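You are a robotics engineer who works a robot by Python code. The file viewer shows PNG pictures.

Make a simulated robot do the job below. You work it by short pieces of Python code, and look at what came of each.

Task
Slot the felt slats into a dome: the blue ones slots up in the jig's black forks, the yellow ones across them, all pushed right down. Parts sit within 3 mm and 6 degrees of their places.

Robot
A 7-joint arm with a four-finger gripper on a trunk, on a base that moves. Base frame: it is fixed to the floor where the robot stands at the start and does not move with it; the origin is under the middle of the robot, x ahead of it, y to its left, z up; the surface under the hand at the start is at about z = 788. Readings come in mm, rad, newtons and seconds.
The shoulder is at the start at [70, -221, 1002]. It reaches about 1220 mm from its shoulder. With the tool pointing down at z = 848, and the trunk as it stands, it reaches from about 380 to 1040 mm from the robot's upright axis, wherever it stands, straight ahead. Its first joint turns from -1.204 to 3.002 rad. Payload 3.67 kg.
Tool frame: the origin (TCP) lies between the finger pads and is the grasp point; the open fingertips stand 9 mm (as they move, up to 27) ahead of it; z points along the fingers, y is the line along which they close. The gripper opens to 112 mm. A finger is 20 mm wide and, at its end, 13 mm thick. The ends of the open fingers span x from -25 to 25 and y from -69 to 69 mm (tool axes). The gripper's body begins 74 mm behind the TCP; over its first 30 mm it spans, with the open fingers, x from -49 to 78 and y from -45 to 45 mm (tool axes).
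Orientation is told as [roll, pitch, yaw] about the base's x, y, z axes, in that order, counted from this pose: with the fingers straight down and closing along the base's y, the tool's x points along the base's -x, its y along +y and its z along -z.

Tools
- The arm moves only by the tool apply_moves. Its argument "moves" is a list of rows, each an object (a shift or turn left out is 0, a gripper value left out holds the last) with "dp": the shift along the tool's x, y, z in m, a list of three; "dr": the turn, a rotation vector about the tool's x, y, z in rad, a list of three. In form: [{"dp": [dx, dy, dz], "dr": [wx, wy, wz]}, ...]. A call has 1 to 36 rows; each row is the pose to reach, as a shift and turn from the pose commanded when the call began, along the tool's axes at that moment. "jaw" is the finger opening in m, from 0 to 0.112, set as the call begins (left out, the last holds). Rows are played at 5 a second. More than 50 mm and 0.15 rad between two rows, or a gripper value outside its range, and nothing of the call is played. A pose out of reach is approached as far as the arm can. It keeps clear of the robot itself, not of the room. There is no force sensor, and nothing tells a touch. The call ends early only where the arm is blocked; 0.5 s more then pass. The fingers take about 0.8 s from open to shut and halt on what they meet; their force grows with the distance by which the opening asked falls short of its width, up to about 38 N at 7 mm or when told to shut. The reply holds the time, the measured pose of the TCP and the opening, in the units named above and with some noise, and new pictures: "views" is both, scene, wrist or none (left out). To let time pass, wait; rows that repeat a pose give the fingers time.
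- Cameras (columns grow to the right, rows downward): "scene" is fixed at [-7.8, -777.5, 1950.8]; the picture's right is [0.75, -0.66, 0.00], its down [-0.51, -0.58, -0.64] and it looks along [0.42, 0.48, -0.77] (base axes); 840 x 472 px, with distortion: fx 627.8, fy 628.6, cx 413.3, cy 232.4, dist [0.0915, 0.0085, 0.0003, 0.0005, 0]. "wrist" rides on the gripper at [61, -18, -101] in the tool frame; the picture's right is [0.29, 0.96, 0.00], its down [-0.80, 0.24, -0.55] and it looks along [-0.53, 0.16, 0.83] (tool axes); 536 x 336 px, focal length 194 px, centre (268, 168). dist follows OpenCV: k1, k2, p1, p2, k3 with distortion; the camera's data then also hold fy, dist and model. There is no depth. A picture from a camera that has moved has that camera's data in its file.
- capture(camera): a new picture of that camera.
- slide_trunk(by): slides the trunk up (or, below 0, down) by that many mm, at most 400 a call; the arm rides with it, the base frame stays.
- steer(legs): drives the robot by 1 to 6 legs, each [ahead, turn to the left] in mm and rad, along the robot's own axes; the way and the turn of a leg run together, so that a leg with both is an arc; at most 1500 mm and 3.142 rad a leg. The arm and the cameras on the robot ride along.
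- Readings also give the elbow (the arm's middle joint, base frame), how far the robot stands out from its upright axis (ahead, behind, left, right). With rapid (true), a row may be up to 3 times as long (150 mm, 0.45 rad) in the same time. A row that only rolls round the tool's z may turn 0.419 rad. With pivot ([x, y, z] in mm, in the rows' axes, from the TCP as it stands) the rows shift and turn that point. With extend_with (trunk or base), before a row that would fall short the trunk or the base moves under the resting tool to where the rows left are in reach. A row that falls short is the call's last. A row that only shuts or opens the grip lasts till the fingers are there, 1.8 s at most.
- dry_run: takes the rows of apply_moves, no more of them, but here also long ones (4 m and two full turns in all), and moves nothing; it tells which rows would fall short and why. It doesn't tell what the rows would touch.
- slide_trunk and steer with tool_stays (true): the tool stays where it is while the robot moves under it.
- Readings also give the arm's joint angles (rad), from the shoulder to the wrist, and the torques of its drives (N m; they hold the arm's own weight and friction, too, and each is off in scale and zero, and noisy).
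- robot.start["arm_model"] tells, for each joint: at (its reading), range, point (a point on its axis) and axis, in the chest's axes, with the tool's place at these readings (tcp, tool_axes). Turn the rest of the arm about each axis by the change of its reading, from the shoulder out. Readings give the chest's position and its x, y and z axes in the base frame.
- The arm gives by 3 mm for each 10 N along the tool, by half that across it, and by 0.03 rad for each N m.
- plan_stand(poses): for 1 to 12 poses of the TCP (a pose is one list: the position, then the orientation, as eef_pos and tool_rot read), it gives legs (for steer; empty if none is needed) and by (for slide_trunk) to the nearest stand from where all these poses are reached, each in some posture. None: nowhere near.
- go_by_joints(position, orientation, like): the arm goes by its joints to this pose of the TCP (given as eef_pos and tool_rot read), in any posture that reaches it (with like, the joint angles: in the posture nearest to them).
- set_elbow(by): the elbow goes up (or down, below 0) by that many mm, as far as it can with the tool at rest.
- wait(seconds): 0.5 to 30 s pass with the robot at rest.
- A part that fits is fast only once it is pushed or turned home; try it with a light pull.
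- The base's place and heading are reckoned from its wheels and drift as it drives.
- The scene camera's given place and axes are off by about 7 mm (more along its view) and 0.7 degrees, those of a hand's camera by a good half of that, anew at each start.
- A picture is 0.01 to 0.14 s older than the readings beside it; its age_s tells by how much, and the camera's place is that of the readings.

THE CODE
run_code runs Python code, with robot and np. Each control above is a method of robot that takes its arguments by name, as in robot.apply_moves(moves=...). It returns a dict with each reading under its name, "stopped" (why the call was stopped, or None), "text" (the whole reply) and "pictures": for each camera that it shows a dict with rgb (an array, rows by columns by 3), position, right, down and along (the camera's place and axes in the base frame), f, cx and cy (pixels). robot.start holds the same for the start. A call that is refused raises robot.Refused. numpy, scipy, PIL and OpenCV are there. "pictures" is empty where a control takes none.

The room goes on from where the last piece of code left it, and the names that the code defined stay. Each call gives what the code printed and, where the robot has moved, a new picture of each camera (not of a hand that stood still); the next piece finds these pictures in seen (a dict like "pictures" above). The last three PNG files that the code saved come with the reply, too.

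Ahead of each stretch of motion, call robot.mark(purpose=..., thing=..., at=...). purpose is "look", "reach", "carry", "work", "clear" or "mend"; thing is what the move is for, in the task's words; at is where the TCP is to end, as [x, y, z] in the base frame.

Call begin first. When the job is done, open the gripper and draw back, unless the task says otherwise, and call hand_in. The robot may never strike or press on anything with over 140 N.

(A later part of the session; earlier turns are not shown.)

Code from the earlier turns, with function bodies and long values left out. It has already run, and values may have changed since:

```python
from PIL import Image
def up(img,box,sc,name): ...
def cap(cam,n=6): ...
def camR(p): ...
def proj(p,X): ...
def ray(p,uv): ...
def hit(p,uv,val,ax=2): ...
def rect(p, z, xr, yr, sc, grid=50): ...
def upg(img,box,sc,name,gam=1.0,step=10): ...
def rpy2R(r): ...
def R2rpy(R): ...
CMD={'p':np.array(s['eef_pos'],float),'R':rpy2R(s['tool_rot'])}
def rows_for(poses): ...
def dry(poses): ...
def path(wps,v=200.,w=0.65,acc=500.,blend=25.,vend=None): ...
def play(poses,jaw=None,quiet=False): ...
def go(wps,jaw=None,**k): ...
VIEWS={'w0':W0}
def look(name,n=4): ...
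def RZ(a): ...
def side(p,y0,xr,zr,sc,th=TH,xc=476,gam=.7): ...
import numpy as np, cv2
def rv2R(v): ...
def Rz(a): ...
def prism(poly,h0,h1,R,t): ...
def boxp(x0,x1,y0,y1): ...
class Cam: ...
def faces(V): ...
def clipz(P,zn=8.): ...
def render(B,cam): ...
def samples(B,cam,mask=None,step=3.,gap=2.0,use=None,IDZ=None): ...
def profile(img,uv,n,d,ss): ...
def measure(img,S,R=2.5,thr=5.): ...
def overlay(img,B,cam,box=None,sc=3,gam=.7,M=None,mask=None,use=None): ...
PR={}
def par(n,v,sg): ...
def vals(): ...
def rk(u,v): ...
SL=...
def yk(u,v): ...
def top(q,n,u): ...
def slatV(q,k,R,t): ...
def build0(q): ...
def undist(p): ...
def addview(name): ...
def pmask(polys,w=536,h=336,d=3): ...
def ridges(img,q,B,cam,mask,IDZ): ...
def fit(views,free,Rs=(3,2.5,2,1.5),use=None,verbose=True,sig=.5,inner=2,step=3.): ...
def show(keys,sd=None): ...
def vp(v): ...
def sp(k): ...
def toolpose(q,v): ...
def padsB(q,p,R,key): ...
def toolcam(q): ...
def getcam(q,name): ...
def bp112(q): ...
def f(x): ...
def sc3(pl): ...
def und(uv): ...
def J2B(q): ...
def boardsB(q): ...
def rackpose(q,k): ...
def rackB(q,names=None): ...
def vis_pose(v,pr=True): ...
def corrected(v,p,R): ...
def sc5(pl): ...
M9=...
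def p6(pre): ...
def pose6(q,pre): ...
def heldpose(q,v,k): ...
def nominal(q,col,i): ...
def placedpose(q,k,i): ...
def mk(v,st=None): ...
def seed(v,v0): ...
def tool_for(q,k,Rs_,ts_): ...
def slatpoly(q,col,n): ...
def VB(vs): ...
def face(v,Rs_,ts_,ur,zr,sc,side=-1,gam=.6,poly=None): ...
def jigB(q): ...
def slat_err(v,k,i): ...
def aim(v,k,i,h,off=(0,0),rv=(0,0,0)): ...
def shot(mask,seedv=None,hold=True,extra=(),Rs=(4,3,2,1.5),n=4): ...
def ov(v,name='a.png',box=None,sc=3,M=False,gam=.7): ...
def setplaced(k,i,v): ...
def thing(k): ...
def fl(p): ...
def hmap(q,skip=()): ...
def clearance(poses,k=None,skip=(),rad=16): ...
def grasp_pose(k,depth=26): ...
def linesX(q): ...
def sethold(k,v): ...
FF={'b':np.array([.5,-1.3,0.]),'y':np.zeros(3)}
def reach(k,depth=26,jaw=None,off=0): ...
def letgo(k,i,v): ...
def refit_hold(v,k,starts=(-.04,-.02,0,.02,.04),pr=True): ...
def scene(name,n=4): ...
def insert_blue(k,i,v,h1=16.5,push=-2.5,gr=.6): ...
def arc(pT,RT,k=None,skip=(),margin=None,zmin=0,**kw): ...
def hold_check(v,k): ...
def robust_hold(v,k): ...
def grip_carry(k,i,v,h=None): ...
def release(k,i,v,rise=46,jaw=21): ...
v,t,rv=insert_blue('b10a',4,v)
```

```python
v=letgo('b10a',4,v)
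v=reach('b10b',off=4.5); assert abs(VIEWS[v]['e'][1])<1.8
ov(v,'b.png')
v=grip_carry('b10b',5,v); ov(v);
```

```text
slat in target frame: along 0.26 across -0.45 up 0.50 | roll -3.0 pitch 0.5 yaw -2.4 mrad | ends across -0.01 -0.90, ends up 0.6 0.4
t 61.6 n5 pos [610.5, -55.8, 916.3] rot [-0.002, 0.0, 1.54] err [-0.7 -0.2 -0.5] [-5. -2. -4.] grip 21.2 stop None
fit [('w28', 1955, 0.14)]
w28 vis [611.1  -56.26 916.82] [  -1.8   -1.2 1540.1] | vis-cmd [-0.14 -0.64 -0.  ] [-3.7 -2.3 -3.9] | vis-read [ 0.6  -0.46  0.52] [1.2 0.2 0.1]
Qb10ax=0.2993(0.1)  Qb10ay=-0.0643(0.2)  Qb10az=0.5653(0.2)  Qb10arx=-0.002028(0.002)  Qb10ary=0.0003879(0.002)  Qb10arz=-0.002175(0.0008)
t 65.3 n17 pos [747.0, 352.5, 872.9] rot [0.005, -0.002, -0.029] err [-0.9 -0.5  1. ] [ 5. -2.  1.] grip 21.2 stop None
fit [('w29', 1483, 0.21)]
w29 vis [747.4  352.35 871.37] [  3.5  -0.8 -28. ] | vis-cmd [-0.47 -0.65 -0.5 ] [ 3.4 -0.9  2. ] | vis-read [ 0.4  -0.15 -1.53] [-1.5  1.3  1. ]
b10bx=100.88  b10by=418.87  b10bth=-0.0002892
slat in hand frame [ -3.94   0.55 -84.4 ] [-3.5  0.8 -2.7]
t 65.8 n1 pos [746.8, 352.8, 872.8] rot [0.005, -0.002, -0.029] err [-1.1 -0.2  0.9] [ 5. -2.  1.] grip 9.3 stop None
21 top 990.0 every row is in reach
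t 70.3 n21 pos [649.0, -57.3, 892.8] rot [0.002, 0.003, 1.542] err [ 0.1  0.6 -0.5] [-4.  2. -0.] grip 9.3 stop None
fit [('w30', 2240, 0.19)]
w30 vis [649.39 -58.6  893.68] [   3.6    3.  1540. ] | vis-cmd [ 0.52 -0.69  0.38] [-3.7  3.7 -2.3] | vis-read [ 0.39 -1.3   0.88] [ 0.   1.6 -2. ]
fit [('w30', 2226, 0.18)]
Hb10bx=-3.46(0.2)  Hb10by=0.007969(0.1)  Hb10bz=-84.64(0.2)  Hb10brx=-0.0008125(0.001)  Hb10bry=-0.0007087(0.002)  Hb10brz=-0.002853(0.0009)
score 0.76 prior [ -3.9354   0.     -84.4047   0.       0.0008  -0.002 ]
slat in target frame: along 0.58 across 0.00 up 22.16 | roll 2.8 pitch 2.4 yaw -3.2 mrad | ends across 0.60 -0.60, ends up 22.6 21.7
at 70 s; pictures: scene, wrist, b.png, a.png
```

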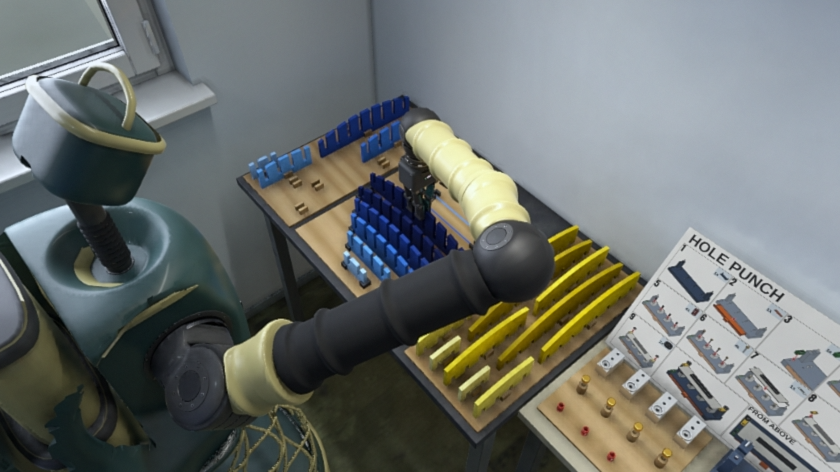

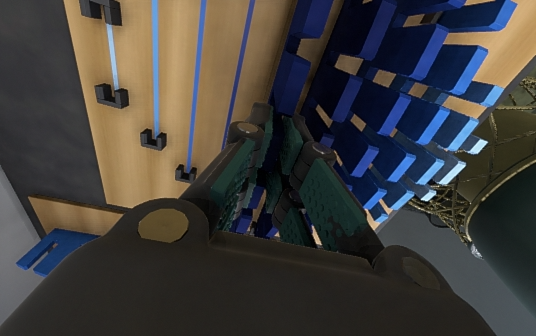

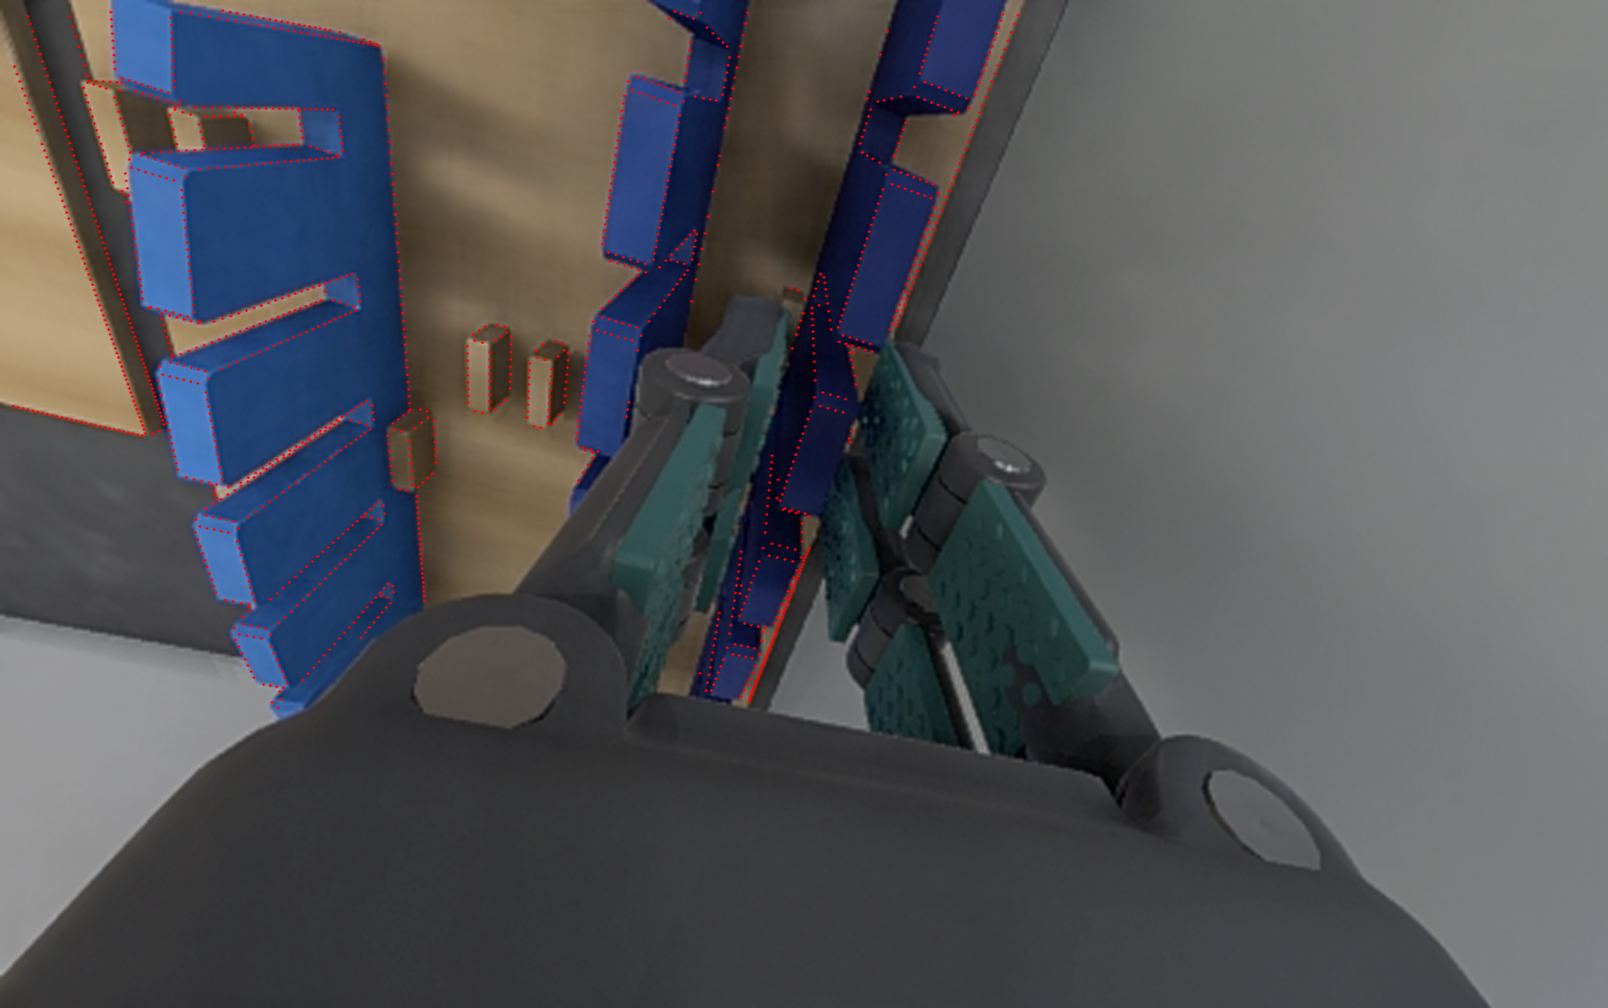

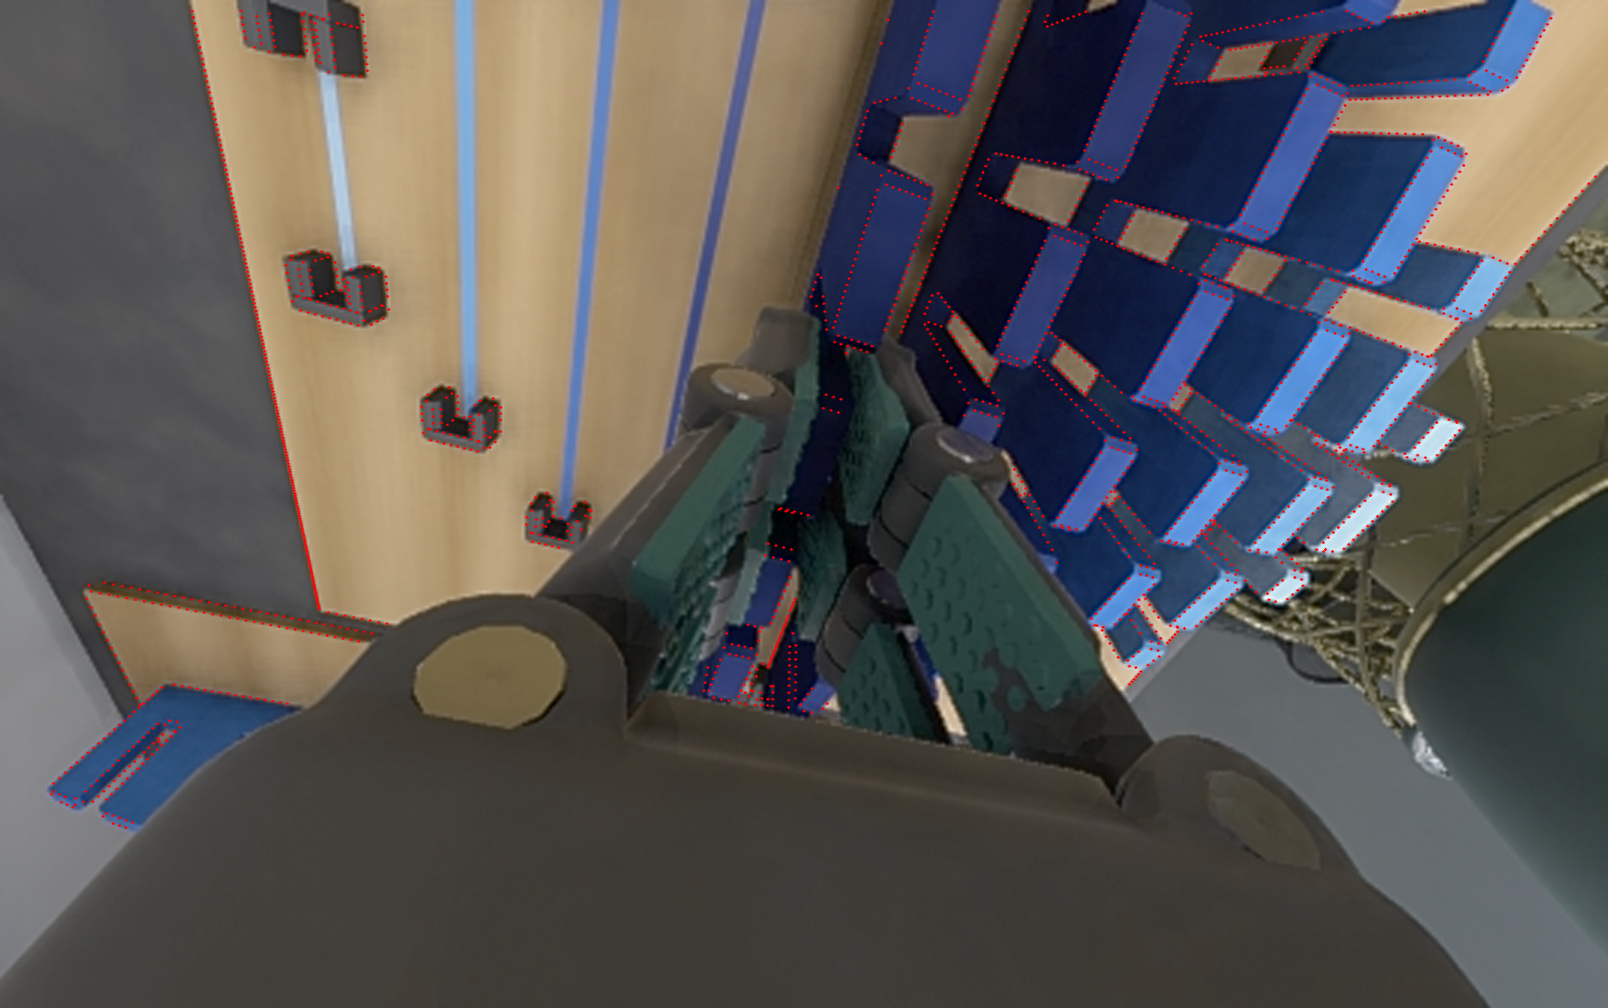

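```python
def seated(t,rv,n): return t[2]<1.3 and abs(rv[1])*19*n<1.5
v,t,rv=insert_blue('b10b',5,v); assert seated(t,rv,10)
v=letgo('b10b',5,v)
v=reach('b8b',off=4.5); assert abs(VIEWS[v]['e'][1])<1.8
v=grip_carry('b8b',6,v); ov(v);
```

```text
slat in target frame: along 0.58 across 0.00 up 22.16 | roll 2.8 pitch 2.4 yaw -3.2 mrad | ends across 0.60 -0.60, ends up 22.6 21.7
t 71.5 n4 pos [649.8, -59.1, 871.5] rot [-0.004, -0.004, 1.541] err [ 1.1 -0.5  2.9] [ 2. -2. -3.] grip 9.3 stop None
fit [('w31', 2321, 0.18)]
w31 vis [648.7  -59.6  872.04] [  -4.5   -1.6 1540.6] | vis-cmd [ 0.   -0.99  3.4 ] [-0.6 -2.8 -3.6] | vis-read [-1.1  -0.5   0.54] [-2.4 -0.5 -0.4]
Hb10bx=-3.612(0.2)  Hb10by=-0.009325(0.1)  Hb10bz=-84.61(0.2)  Hb10brx=-0.0004098(0.001)  Hb10bry=0.002236(0.002)  Hb10brz=-0.002462(0.0009)
slat in target frame: along -0.20 across -0.04 up 0.53 | roll -4.9 pitch 0.6 yaw -2.2 mrad | ends across 0.37 -0.45, ends up 0.6 0.4
slat in target frame: along -0.20 across -0.04 up 0.53 | roll -4.9 pitch 0.6 yaw -2.2 mrad | ends across 0.37 -0.45, ends up 0.6 0.4
t 73.0 n5 pos [648.1, -58.6, 915.9] rot [-0.003, -0.004, 1.541] err [-0.6  0.  -1.1] [ 2. -1. -3.] grip 21.3 stop None
fit [('w32', 2153, 0.16)]
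w32 vis [648.34 -59.18 916.75] [  -2.6   -2.5 1541.1] | vis-cmd [-0.36 -0.57 -0.29] [ 0.3 -0.9 -3.1] | vis-read [ 0.24 -0.58  0.85] [-1.5  0.5  0.1]
Qb10bx=-0.131(0.2)  Qb10by=-0.1566(0.2)  Qb10bz=0.5847(0.2)  Qb10brx=-0.002128(0.002)  Qb10bry=-0.0001168(0.002)  Qb10brz=-0.002231(0.0008)
t 76.7 n17 pos [784.7, 309.4, 867.3] rot [-0.002, -0.001, -0.027] err [-0.2  0.3 -1.2] [-2. -1.  3.] grip 21.3 stop None
fit [('w33', 1332, 0.2)]
w33 vis [783.81 308.92 867.62] [ -5.6  -4.5 -31. ] | vis-cmd [-1.13 -0.21 -0.87] [-5.7 -4.3 -0.6] | vis-read [-0.89 -0.48  0.32] [-3.7 -3.4 -4. ]
b8bx=138.84  b8by=376.15  b8bth=-0.001217
slat in hand frame [ -3.99   0.86 -80.64] [ 5.5  4.5 -0.7]
t 77.2 n1 pos [786.6, 309.6, 868.0] rot [-0.002, -0.001, -0.027] err [ 1.7  0.5 -0.5] [-2. -1.  3.] grip 9.3 stop None
21 top 986.0 every row is in reach
t 81.7 n21 pos [687.3, -58.8, 888.8] rot [-0.001, -0.002, 1.543] err [ 0.5  0.5 -0.2] [-3. -1.  1.] grip 9.3 stop None
fit [('w34', 2316, 0.19)]
w34 vis [687.59 -60.73 889.78] [   0.9   -2.6 1541.2] | vis-cmd [ 0.75 -1.41  0.82] [-1.8  0.9 -1.1] | vis-read [ 0.29 -1.93  0.98] [ 0.7  1.8 -1.8]
fit [('w34', 2308, 0.19)]
Hb8bx=-3.787(0.2)  Hb8by=0.05159(0.1)  Hb8bz=-81.09(0.2)  Hb8brx=0.001609(0.001)  Hb8bry=0.001121(0.002)  Hb8brz=-0.002486(0.0009)
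score 0.72 prior [ -3.9892   0.     -80.6361   0.       0.0045  -0.002 ]
slat in target frame: along -0.24 across -0.44 up 21.79 | roll 2.5 pitch -1.5 yaw -1.6 mrad | ends across -0.20 -0.68, ends up 21.6 22.0
at 82 s; pictures: scene, wrist, a.png
```

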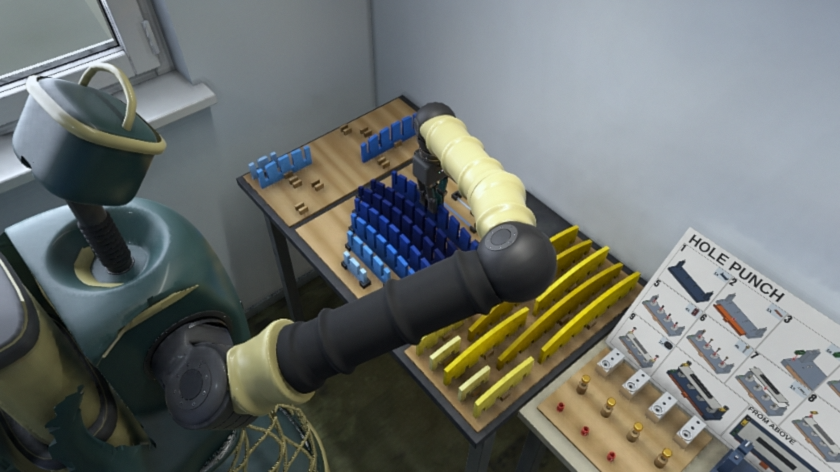

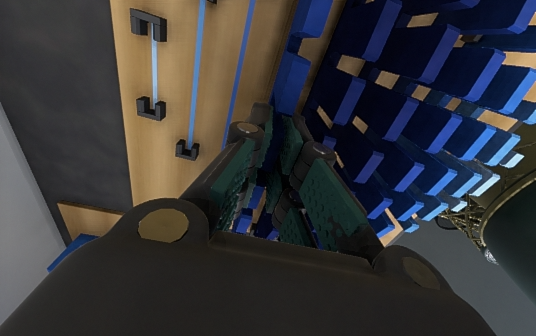

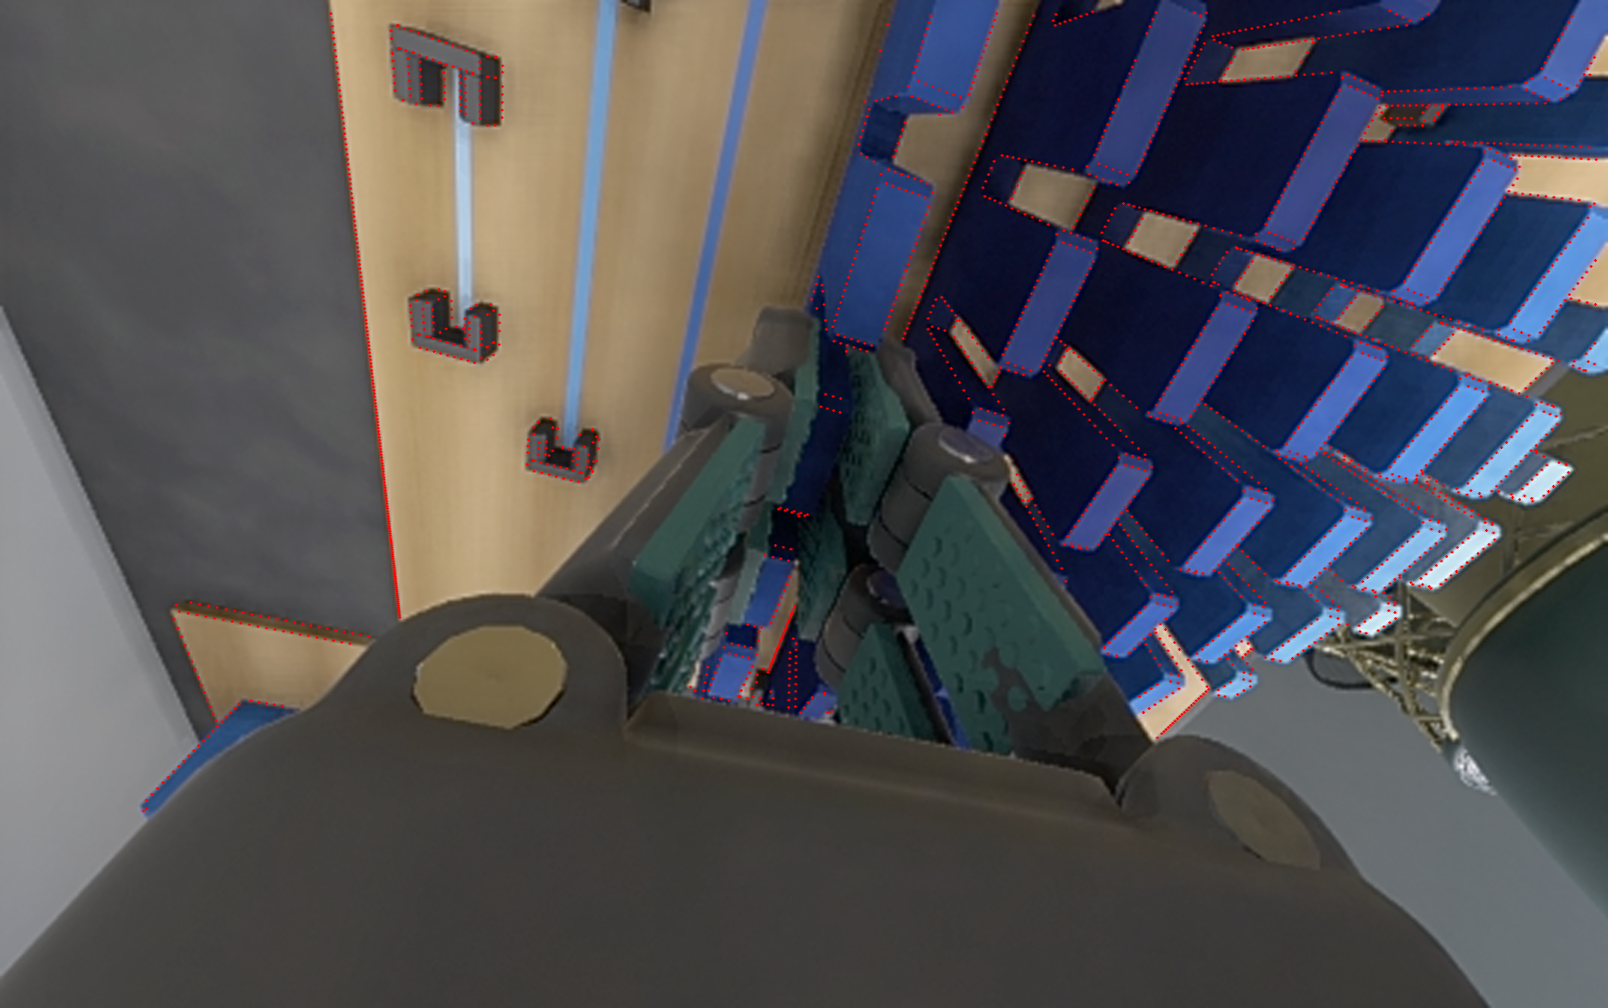

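```python
v,t,rv=insert_blue('b8b',6,v); assert seated(t,rv,8)
v=letgo('b8b',6,v)
v=reach('b6b',off=4.5); assert abs(VIEWS[v]['e'][1])<1.8
v=grip_carry('b6b',7,v); ov(v);
```

```text
slat in target frame: along -0.24 across -0.44 up 21.79 | roll 2.5 pitch -1.5 yaw -1.6 mrad | ends across -0.20 -0.68, ends up 21.6 22.0
t 82.9 n4 pos [687.1, -59.0, 867.6] rot [-0.006, -0.002, 1.54] err [ 0.8 -0.   2.9] [-2. -4. -3.] grip 9.3 stop None
fit [('w35', 2236, 0.2)]
w35 vis [686.69 -60.13 868.4 ] [  -6.1   -2.1 1541.2] | vis-cmd [ 0.4  -1.14  3.74] [-1.6 -4.6 -2.1] | vis-read [-0.41 -1.13  0.8 ] [ 0.1 -0.1  1.2]
Hb8bx=-3.932(0.2)  Hb8by=0.02989(0.1)  Hb8bz=-81.00(0.1)  Hb8brx=0.001246(0.001)  Hb8bry=0.003342(0.002)  Hb8brz=-0.002737(0.0008)
slat in target frame: along 0.14 across -0.11 up 0.49 | roll -4.9 pitch 1.3 yaw -1.9 mrad | ends across 0.18 -0.39, ends up 0.7 0.3
slat in target frame: along 0.14 across -0.11 up 0.49 | roll -4.9 pitch 1.3 yaw -1.9 mrad | ends across 0.18 -0.39, ends up 0.7 0.3
t 84.4 n5 pos [685.5, -59.8, 914.4] rot [-0.004, -0.002, 1.54] err [-0.8 -0.8  1. ] [-2. -2. -3.] grip 21.0 stop None
fit [('w36', 2311, 0.17)]
w36 vis [686.01 -60.62 913.87] [  -3.1   -2.6 1541.1] | vis-cmd [-0.28 -1.64  0.47] [-1.  -1.6 -2.2] | vis-read [ 0.51 -0.82 -0.53] [0.7 0.9 1.1]
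Qb8bx=0.2959(0.2)  Qb8by=0.09823(0.2)  Qb8bz=0.5418(0.2)  Qb8brx=-0.001264(0.002)  Qb8bry=-0.0001621(0.002)  Qb8brz=-0.001851(0.0008)
t 88.1 n17 pos [820.4, 221.8, 861.2] rot [0.003, 0.002, -0.027] err [ 0.2 -0.3 -0.5] [3. 2. 4.] grip 21.0 stop None
fit [('w37', 1013, 0.12)]
w37 vis [819.67 221.14 861.46] [  2.1   1.6 -26.7] | vis-cmd [-0.49 -0.93 -0.27] [2.2 1.6 3.8] | vis-read [-0.73 -0.66  0.26] [-0.9 -0.3  0.3]
b6bx=177.23  b6by=289.97  b6bth=-0.001303
slat in hand frame [ -3.63   0.74 -74.5 ] [-2.1 -1.6 -5. ]
t 88.9 n1 pos [820.1, 221.2, 859.7] rot [0.003, 0.002, -0.027] err [-0.1 -0.9 -2. ] [3. 2. 4.] grip 9.2 stop None
20 top 973.0 every row is in reach
t 93.3 n20 pos [725.5, -60.9, 881.5] rot [0.0, 0.003, 1.54] err [ 0.7 -0.5 -0.7] [-1.  0. -2.] grip 9.2 stop None
fit [('w38', 2151, 0.19)]
w38 vis [725.15 -61.41 881.98] [   1.4    2.6 1540.4] | vis-cmd [ 0.32 -1.06 -0.22] [-1.   1.4 -2. ] | vis-read [-0.35 -0.51  0.48] [0.4 1.4 0.4]
fit [('w38', 2142, 0.18)]
Hb6bx=-3.336(0.2)  Hb6by=0.2068(0.1)  Hb6bz=-77.07(0.2)  Hb6brx=-0.00222(0.002)  Hb6bry=-0.0006184(0.002)  Hb6brz=-0.002519(0.0009)
score 0.64 prior [ -3.6255   0.     -74.5029   0.      -0.0016  -0.002 ]
slat in target frame: along 0.25 across 0.20 up 18.03 | roll -0.8 pitch 2.1 yaw -2.5 mrad | ends across 0.48 -0.09, ends up 18.3 17.8
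at 93 s; pictures: scene, wrist, a.png
```

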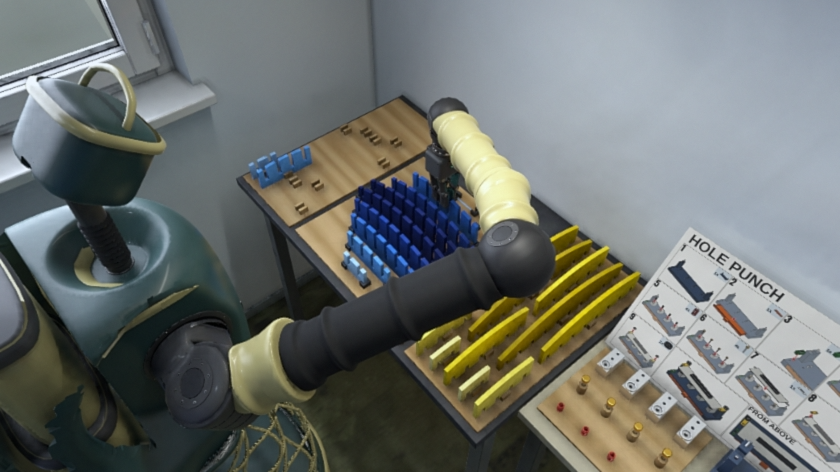

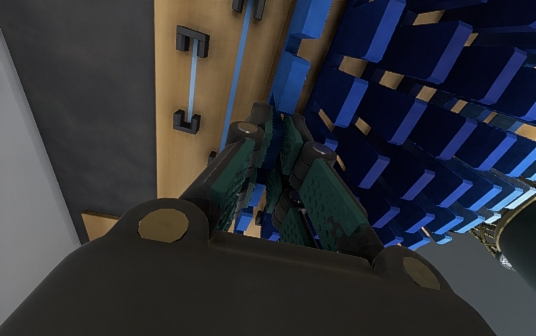

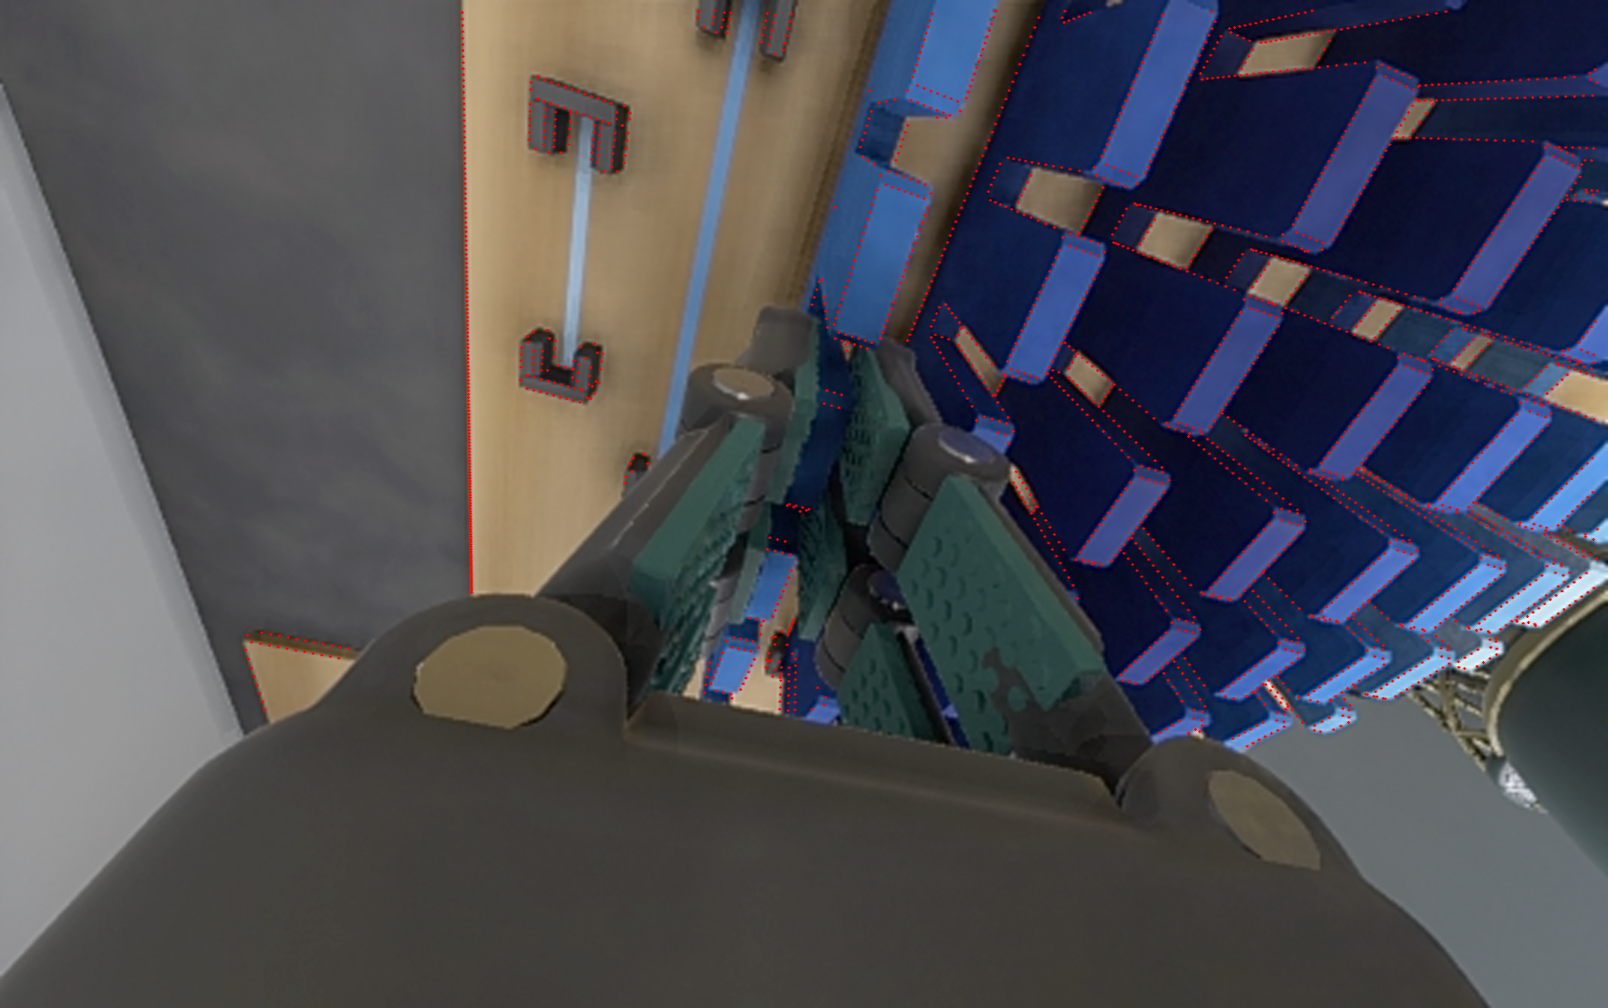

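```python
a=ov('w37',None,box=(225,0,345,245),sc=6,M=True,gam=.55); b=ov('w38',None,box=(225,0,345,245),sc=6,M=True,gam=.55)
Image.fromarray(np.hstack([a,b])).save('a.png')
Image.fromarray(np.hstack([upg(VIEWS[x]['rgb'],(225,0,345,245),6,None,.55,0) for x in ('w37','w38')])).save('b.png')
```

```text
at 93 s; pictures: a.png, b.png
```

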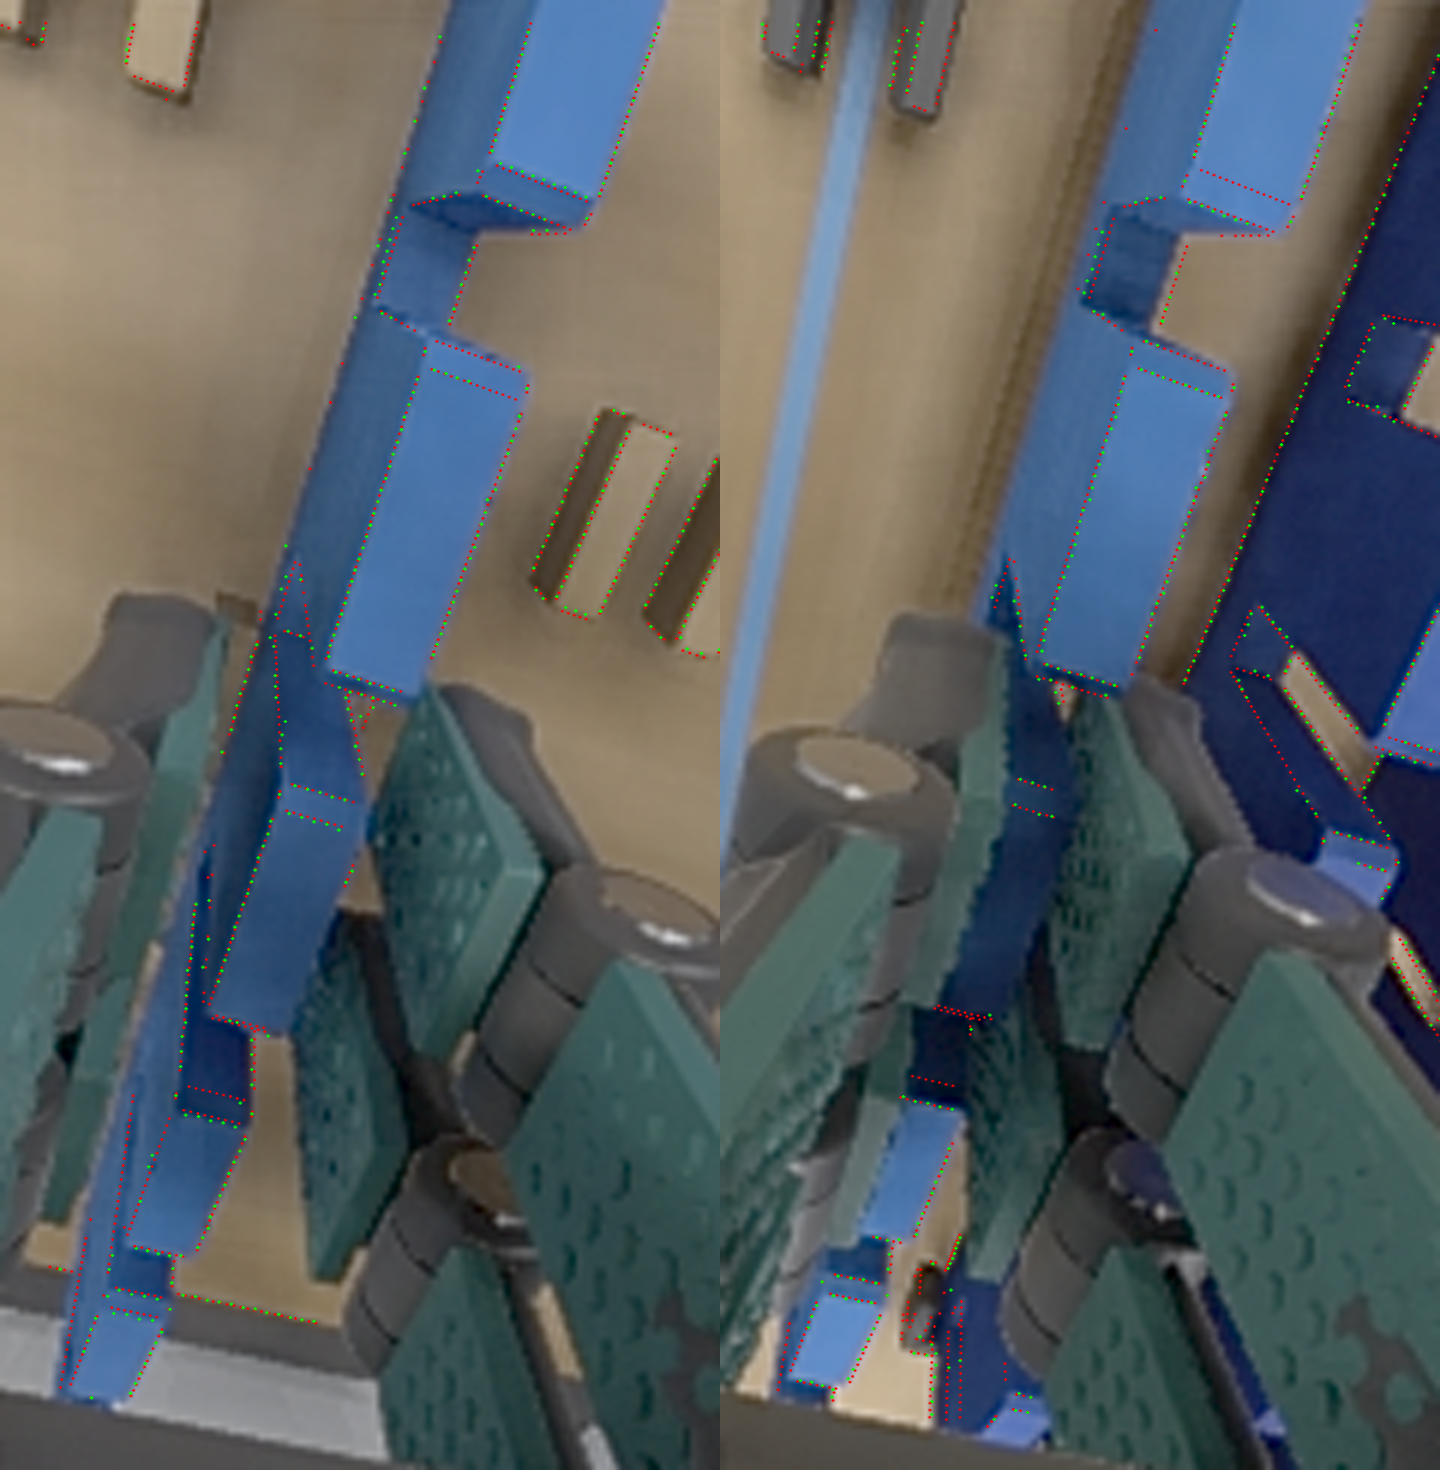

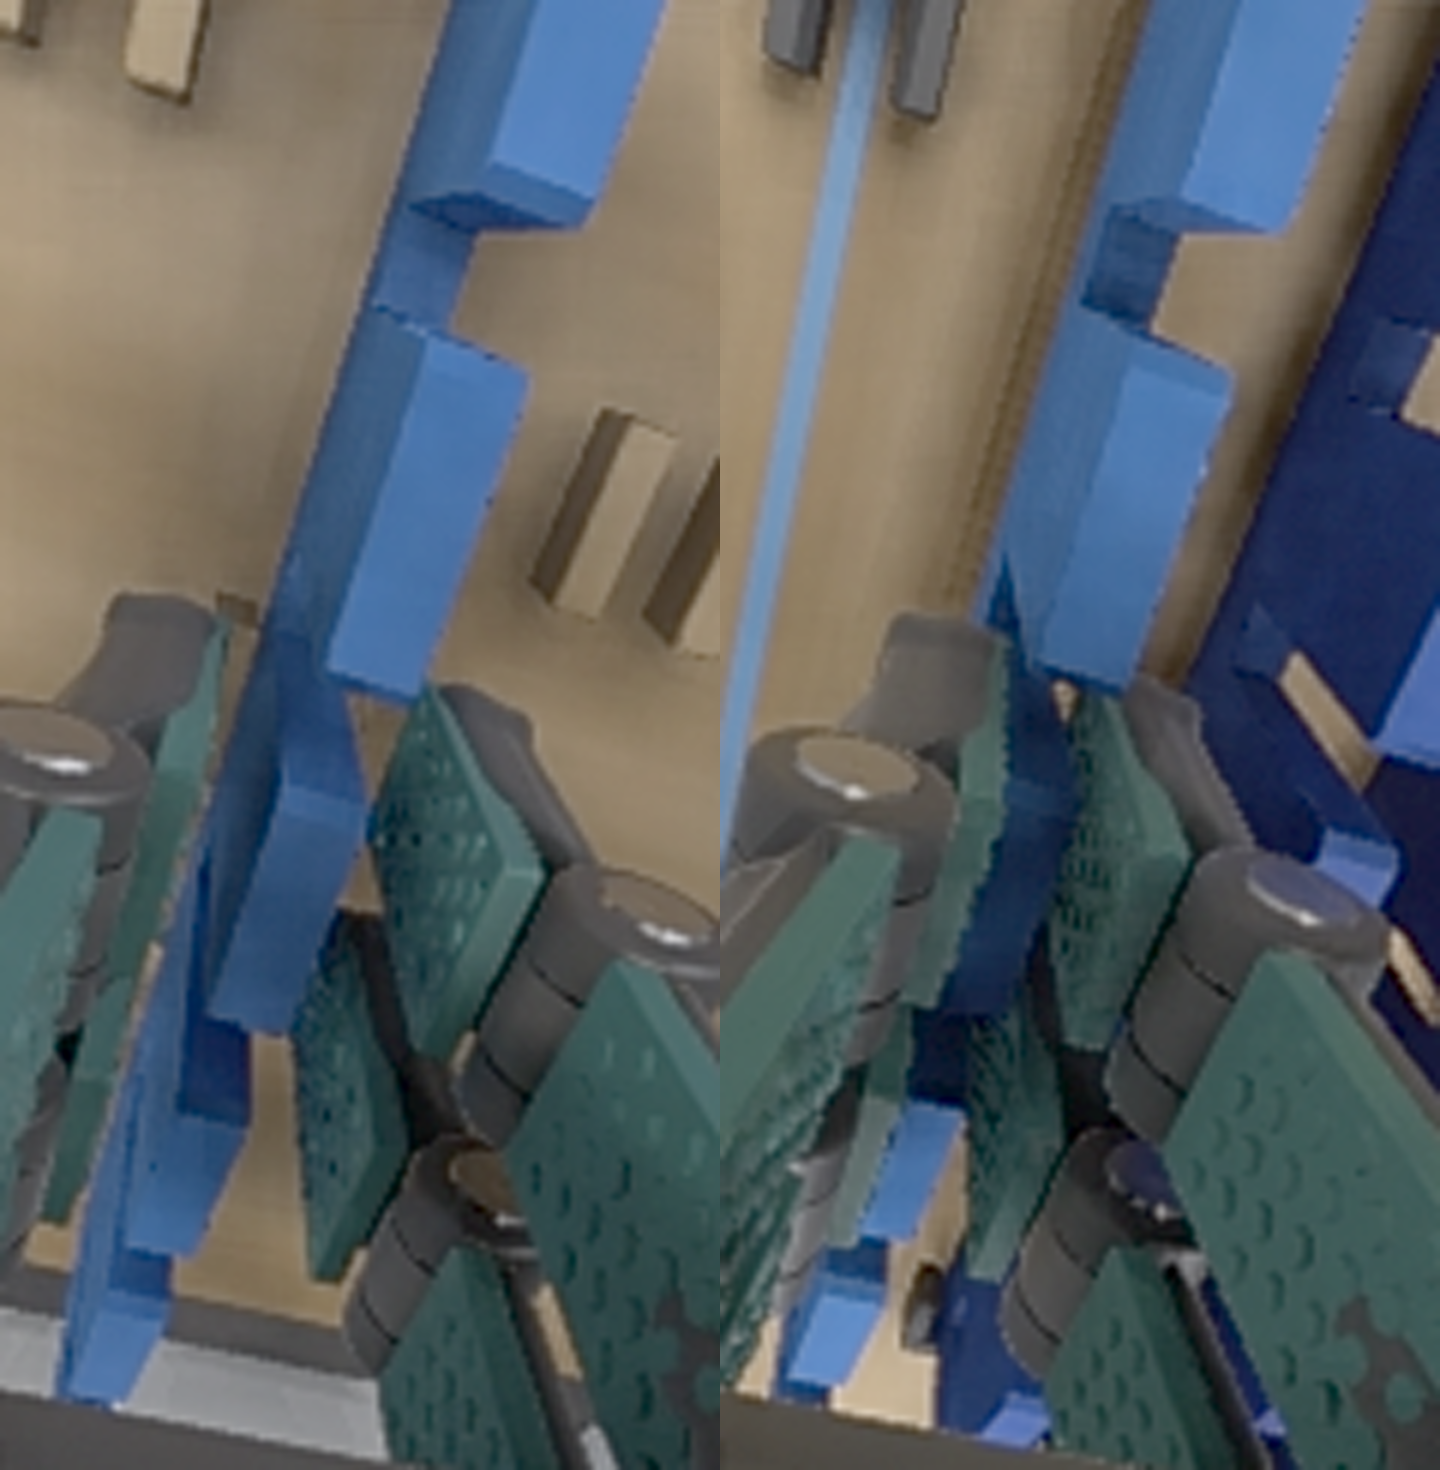

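```python
def refit_hold(v,k,starts=(-.04,-.02,0,.02,.04),pr=True):
    ks=p6('H'+k); base=[PR[a][1] for a in ks]; best=None; W=VIEWS[v]
    for a,sg in zip(ks,[3,.8,2,.01,.05,.004]): PR[a][2]=sg
    for s_,dz in [(s_,0) for s_ in starts]+[(0,-2.5)]:
        for a,b in zip(ks,base): PR[a][0]=b
        PR[ks[4]][0]+=s_; PR[ks[0]][0]+=s_*(base[2]+14); PR[ks[2]][0]+=dz
        sd=fit([(v,W['bf'])],ks,Rs=(2.5,1.5,1.5),use=lambda n:n==k,step=1.5,verbose=False); r=W['M']['r']; score=np.mean(np.exp(-(r/.4)**2))
        if pr: print('start',s_,'score %.3f n %d'%(score,len(r)),np.round([PR[a][0] for a in ks],4))
        if best is None or score>best[0]: best=(score,[PR[a][0] for a in ks])
    for a,b in zip(ks,best[1]): PR[a][0]=b
    return best[0]
robust_hold(v,'b6b'); slat_err(v,'b6b',7); ov(v,box=(225,0,345,245),sc=6,M=True,gam=.55);
```

```text
fit [('w38', 2159, 0.18)]
Hb6bx=-3.214(0.2)  Hb6by=-1.046(0.1)  Hb6bz=-77.18(0.2)  Hb6brx=-0.02106(0.001)  Hb6bry=-0.001888(0.002)  Hb6brz=-0.002356(0.0009)
score 0.79 prior [ -3.6255   0.     -74.5029   0.      -0.0016  -0.002 ]
slat in target frame: along 0.37 across -1.06 up 17.91 | roll -19.7 pitch 0.8 yaw -2.3 mrad | ends across -0.79 -1.32, ends up 18.0 17.8
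at 93 s; pictures: a.png
```

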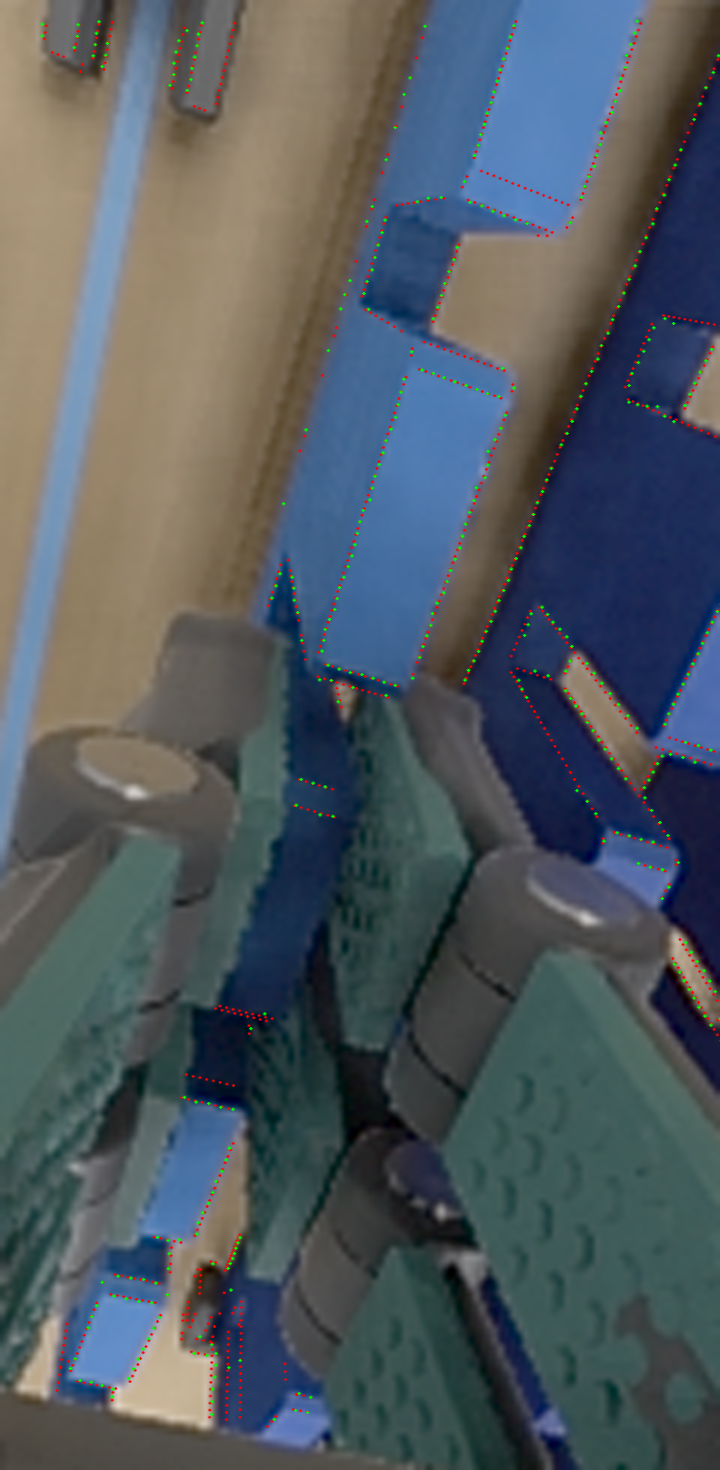

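```python
def insert_blue(k,i,v,h1=16.5,push=-2.5,gr=.6):
    t,rv=slat_err(v,k,i); keepr=np.clip(rv*(1-gr),-.0015,.0015)
    h=min(h1+SL[k][0]*.1,t[2]-.5); a=aim(v,k,i,h,rv=keepr); b=aim(v,k,i,push,rv=keepr)
    robot.mark(purpose='carry',thing=thing(k),at=fl(b[0]))
    keep=dict(CMD); CMD['p'],CMD['R']=a; ps=path([b],v=40); CMD.update(keep)
    pre=[a] if abs(rv).max()<.008 else [a,aim(v,k,i,h-1.2,rv=keepr)]
    play(pre+ps); v=shot(M9); t,rv=slat_err(v,k,i); return v,t,rv
v,t,rv=insert_blue('b6b',7,v); ov(v); assert seated(t,rv,6)
v=letgo('b6b',7,v)
v=reach('b4b',off=4.5); assert abs(VIEWS[v]['e'][1])<1.8
v=grip_carry('b4b',8,v); ov(v,'b.png');
```

```text
slat in target frame: along 0.37 across -1.06 up 17.91 | roll -19.7 pitch 0.8 yaw -2.3 mrad | ends across -0.79 -1.32, ends up 18.0 17.8
t 94.5 n5 pos [725.9, -60.6, 864.2] rot [0.012, 0.001, 1.538] err [0.7 0.2 2.4] [-0. -6. -6.] grip 9.2 stop None
fit [('w39', 2085, 0.2)]
w39 vis [725.14 -61.34 865.8 ] [  12.9    3.4 1541. ] | vis-cmd [-0.02 -0.57  4.01] [-2.4 -5.2 -2.8] | vis-read [-0.76 -0.74  1.6 ] [-2.3  0.9  3. ]
Hb6bx=-3.16(0.2)  Hb6by=-0.9375(0.09)  Hb6bz=-77.24(0.2)  Hb6brx=-0.01908(0.001)  Hb6bry=-0.002778(0.002)  Hb6brz=-0.002337(0.0009)
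slat in target frame: along 0.45 across -0.05 up 1.67 | roll -6.2 pitch 0.6 yaw -1.7 mrad | ends across 0.15 -0.24, ends up 1.7 1.6
Traceback (most recent call last):
  File "code43", line 9, in <module>
    v,t,rv=insert_blue('b6b',7,v); ov(v); assert seated(t,rv,6)
                                                 ~~~~~~^^^^^^^^
AssertionError
at 95 s; pictures: scene, wrist, a.png
```

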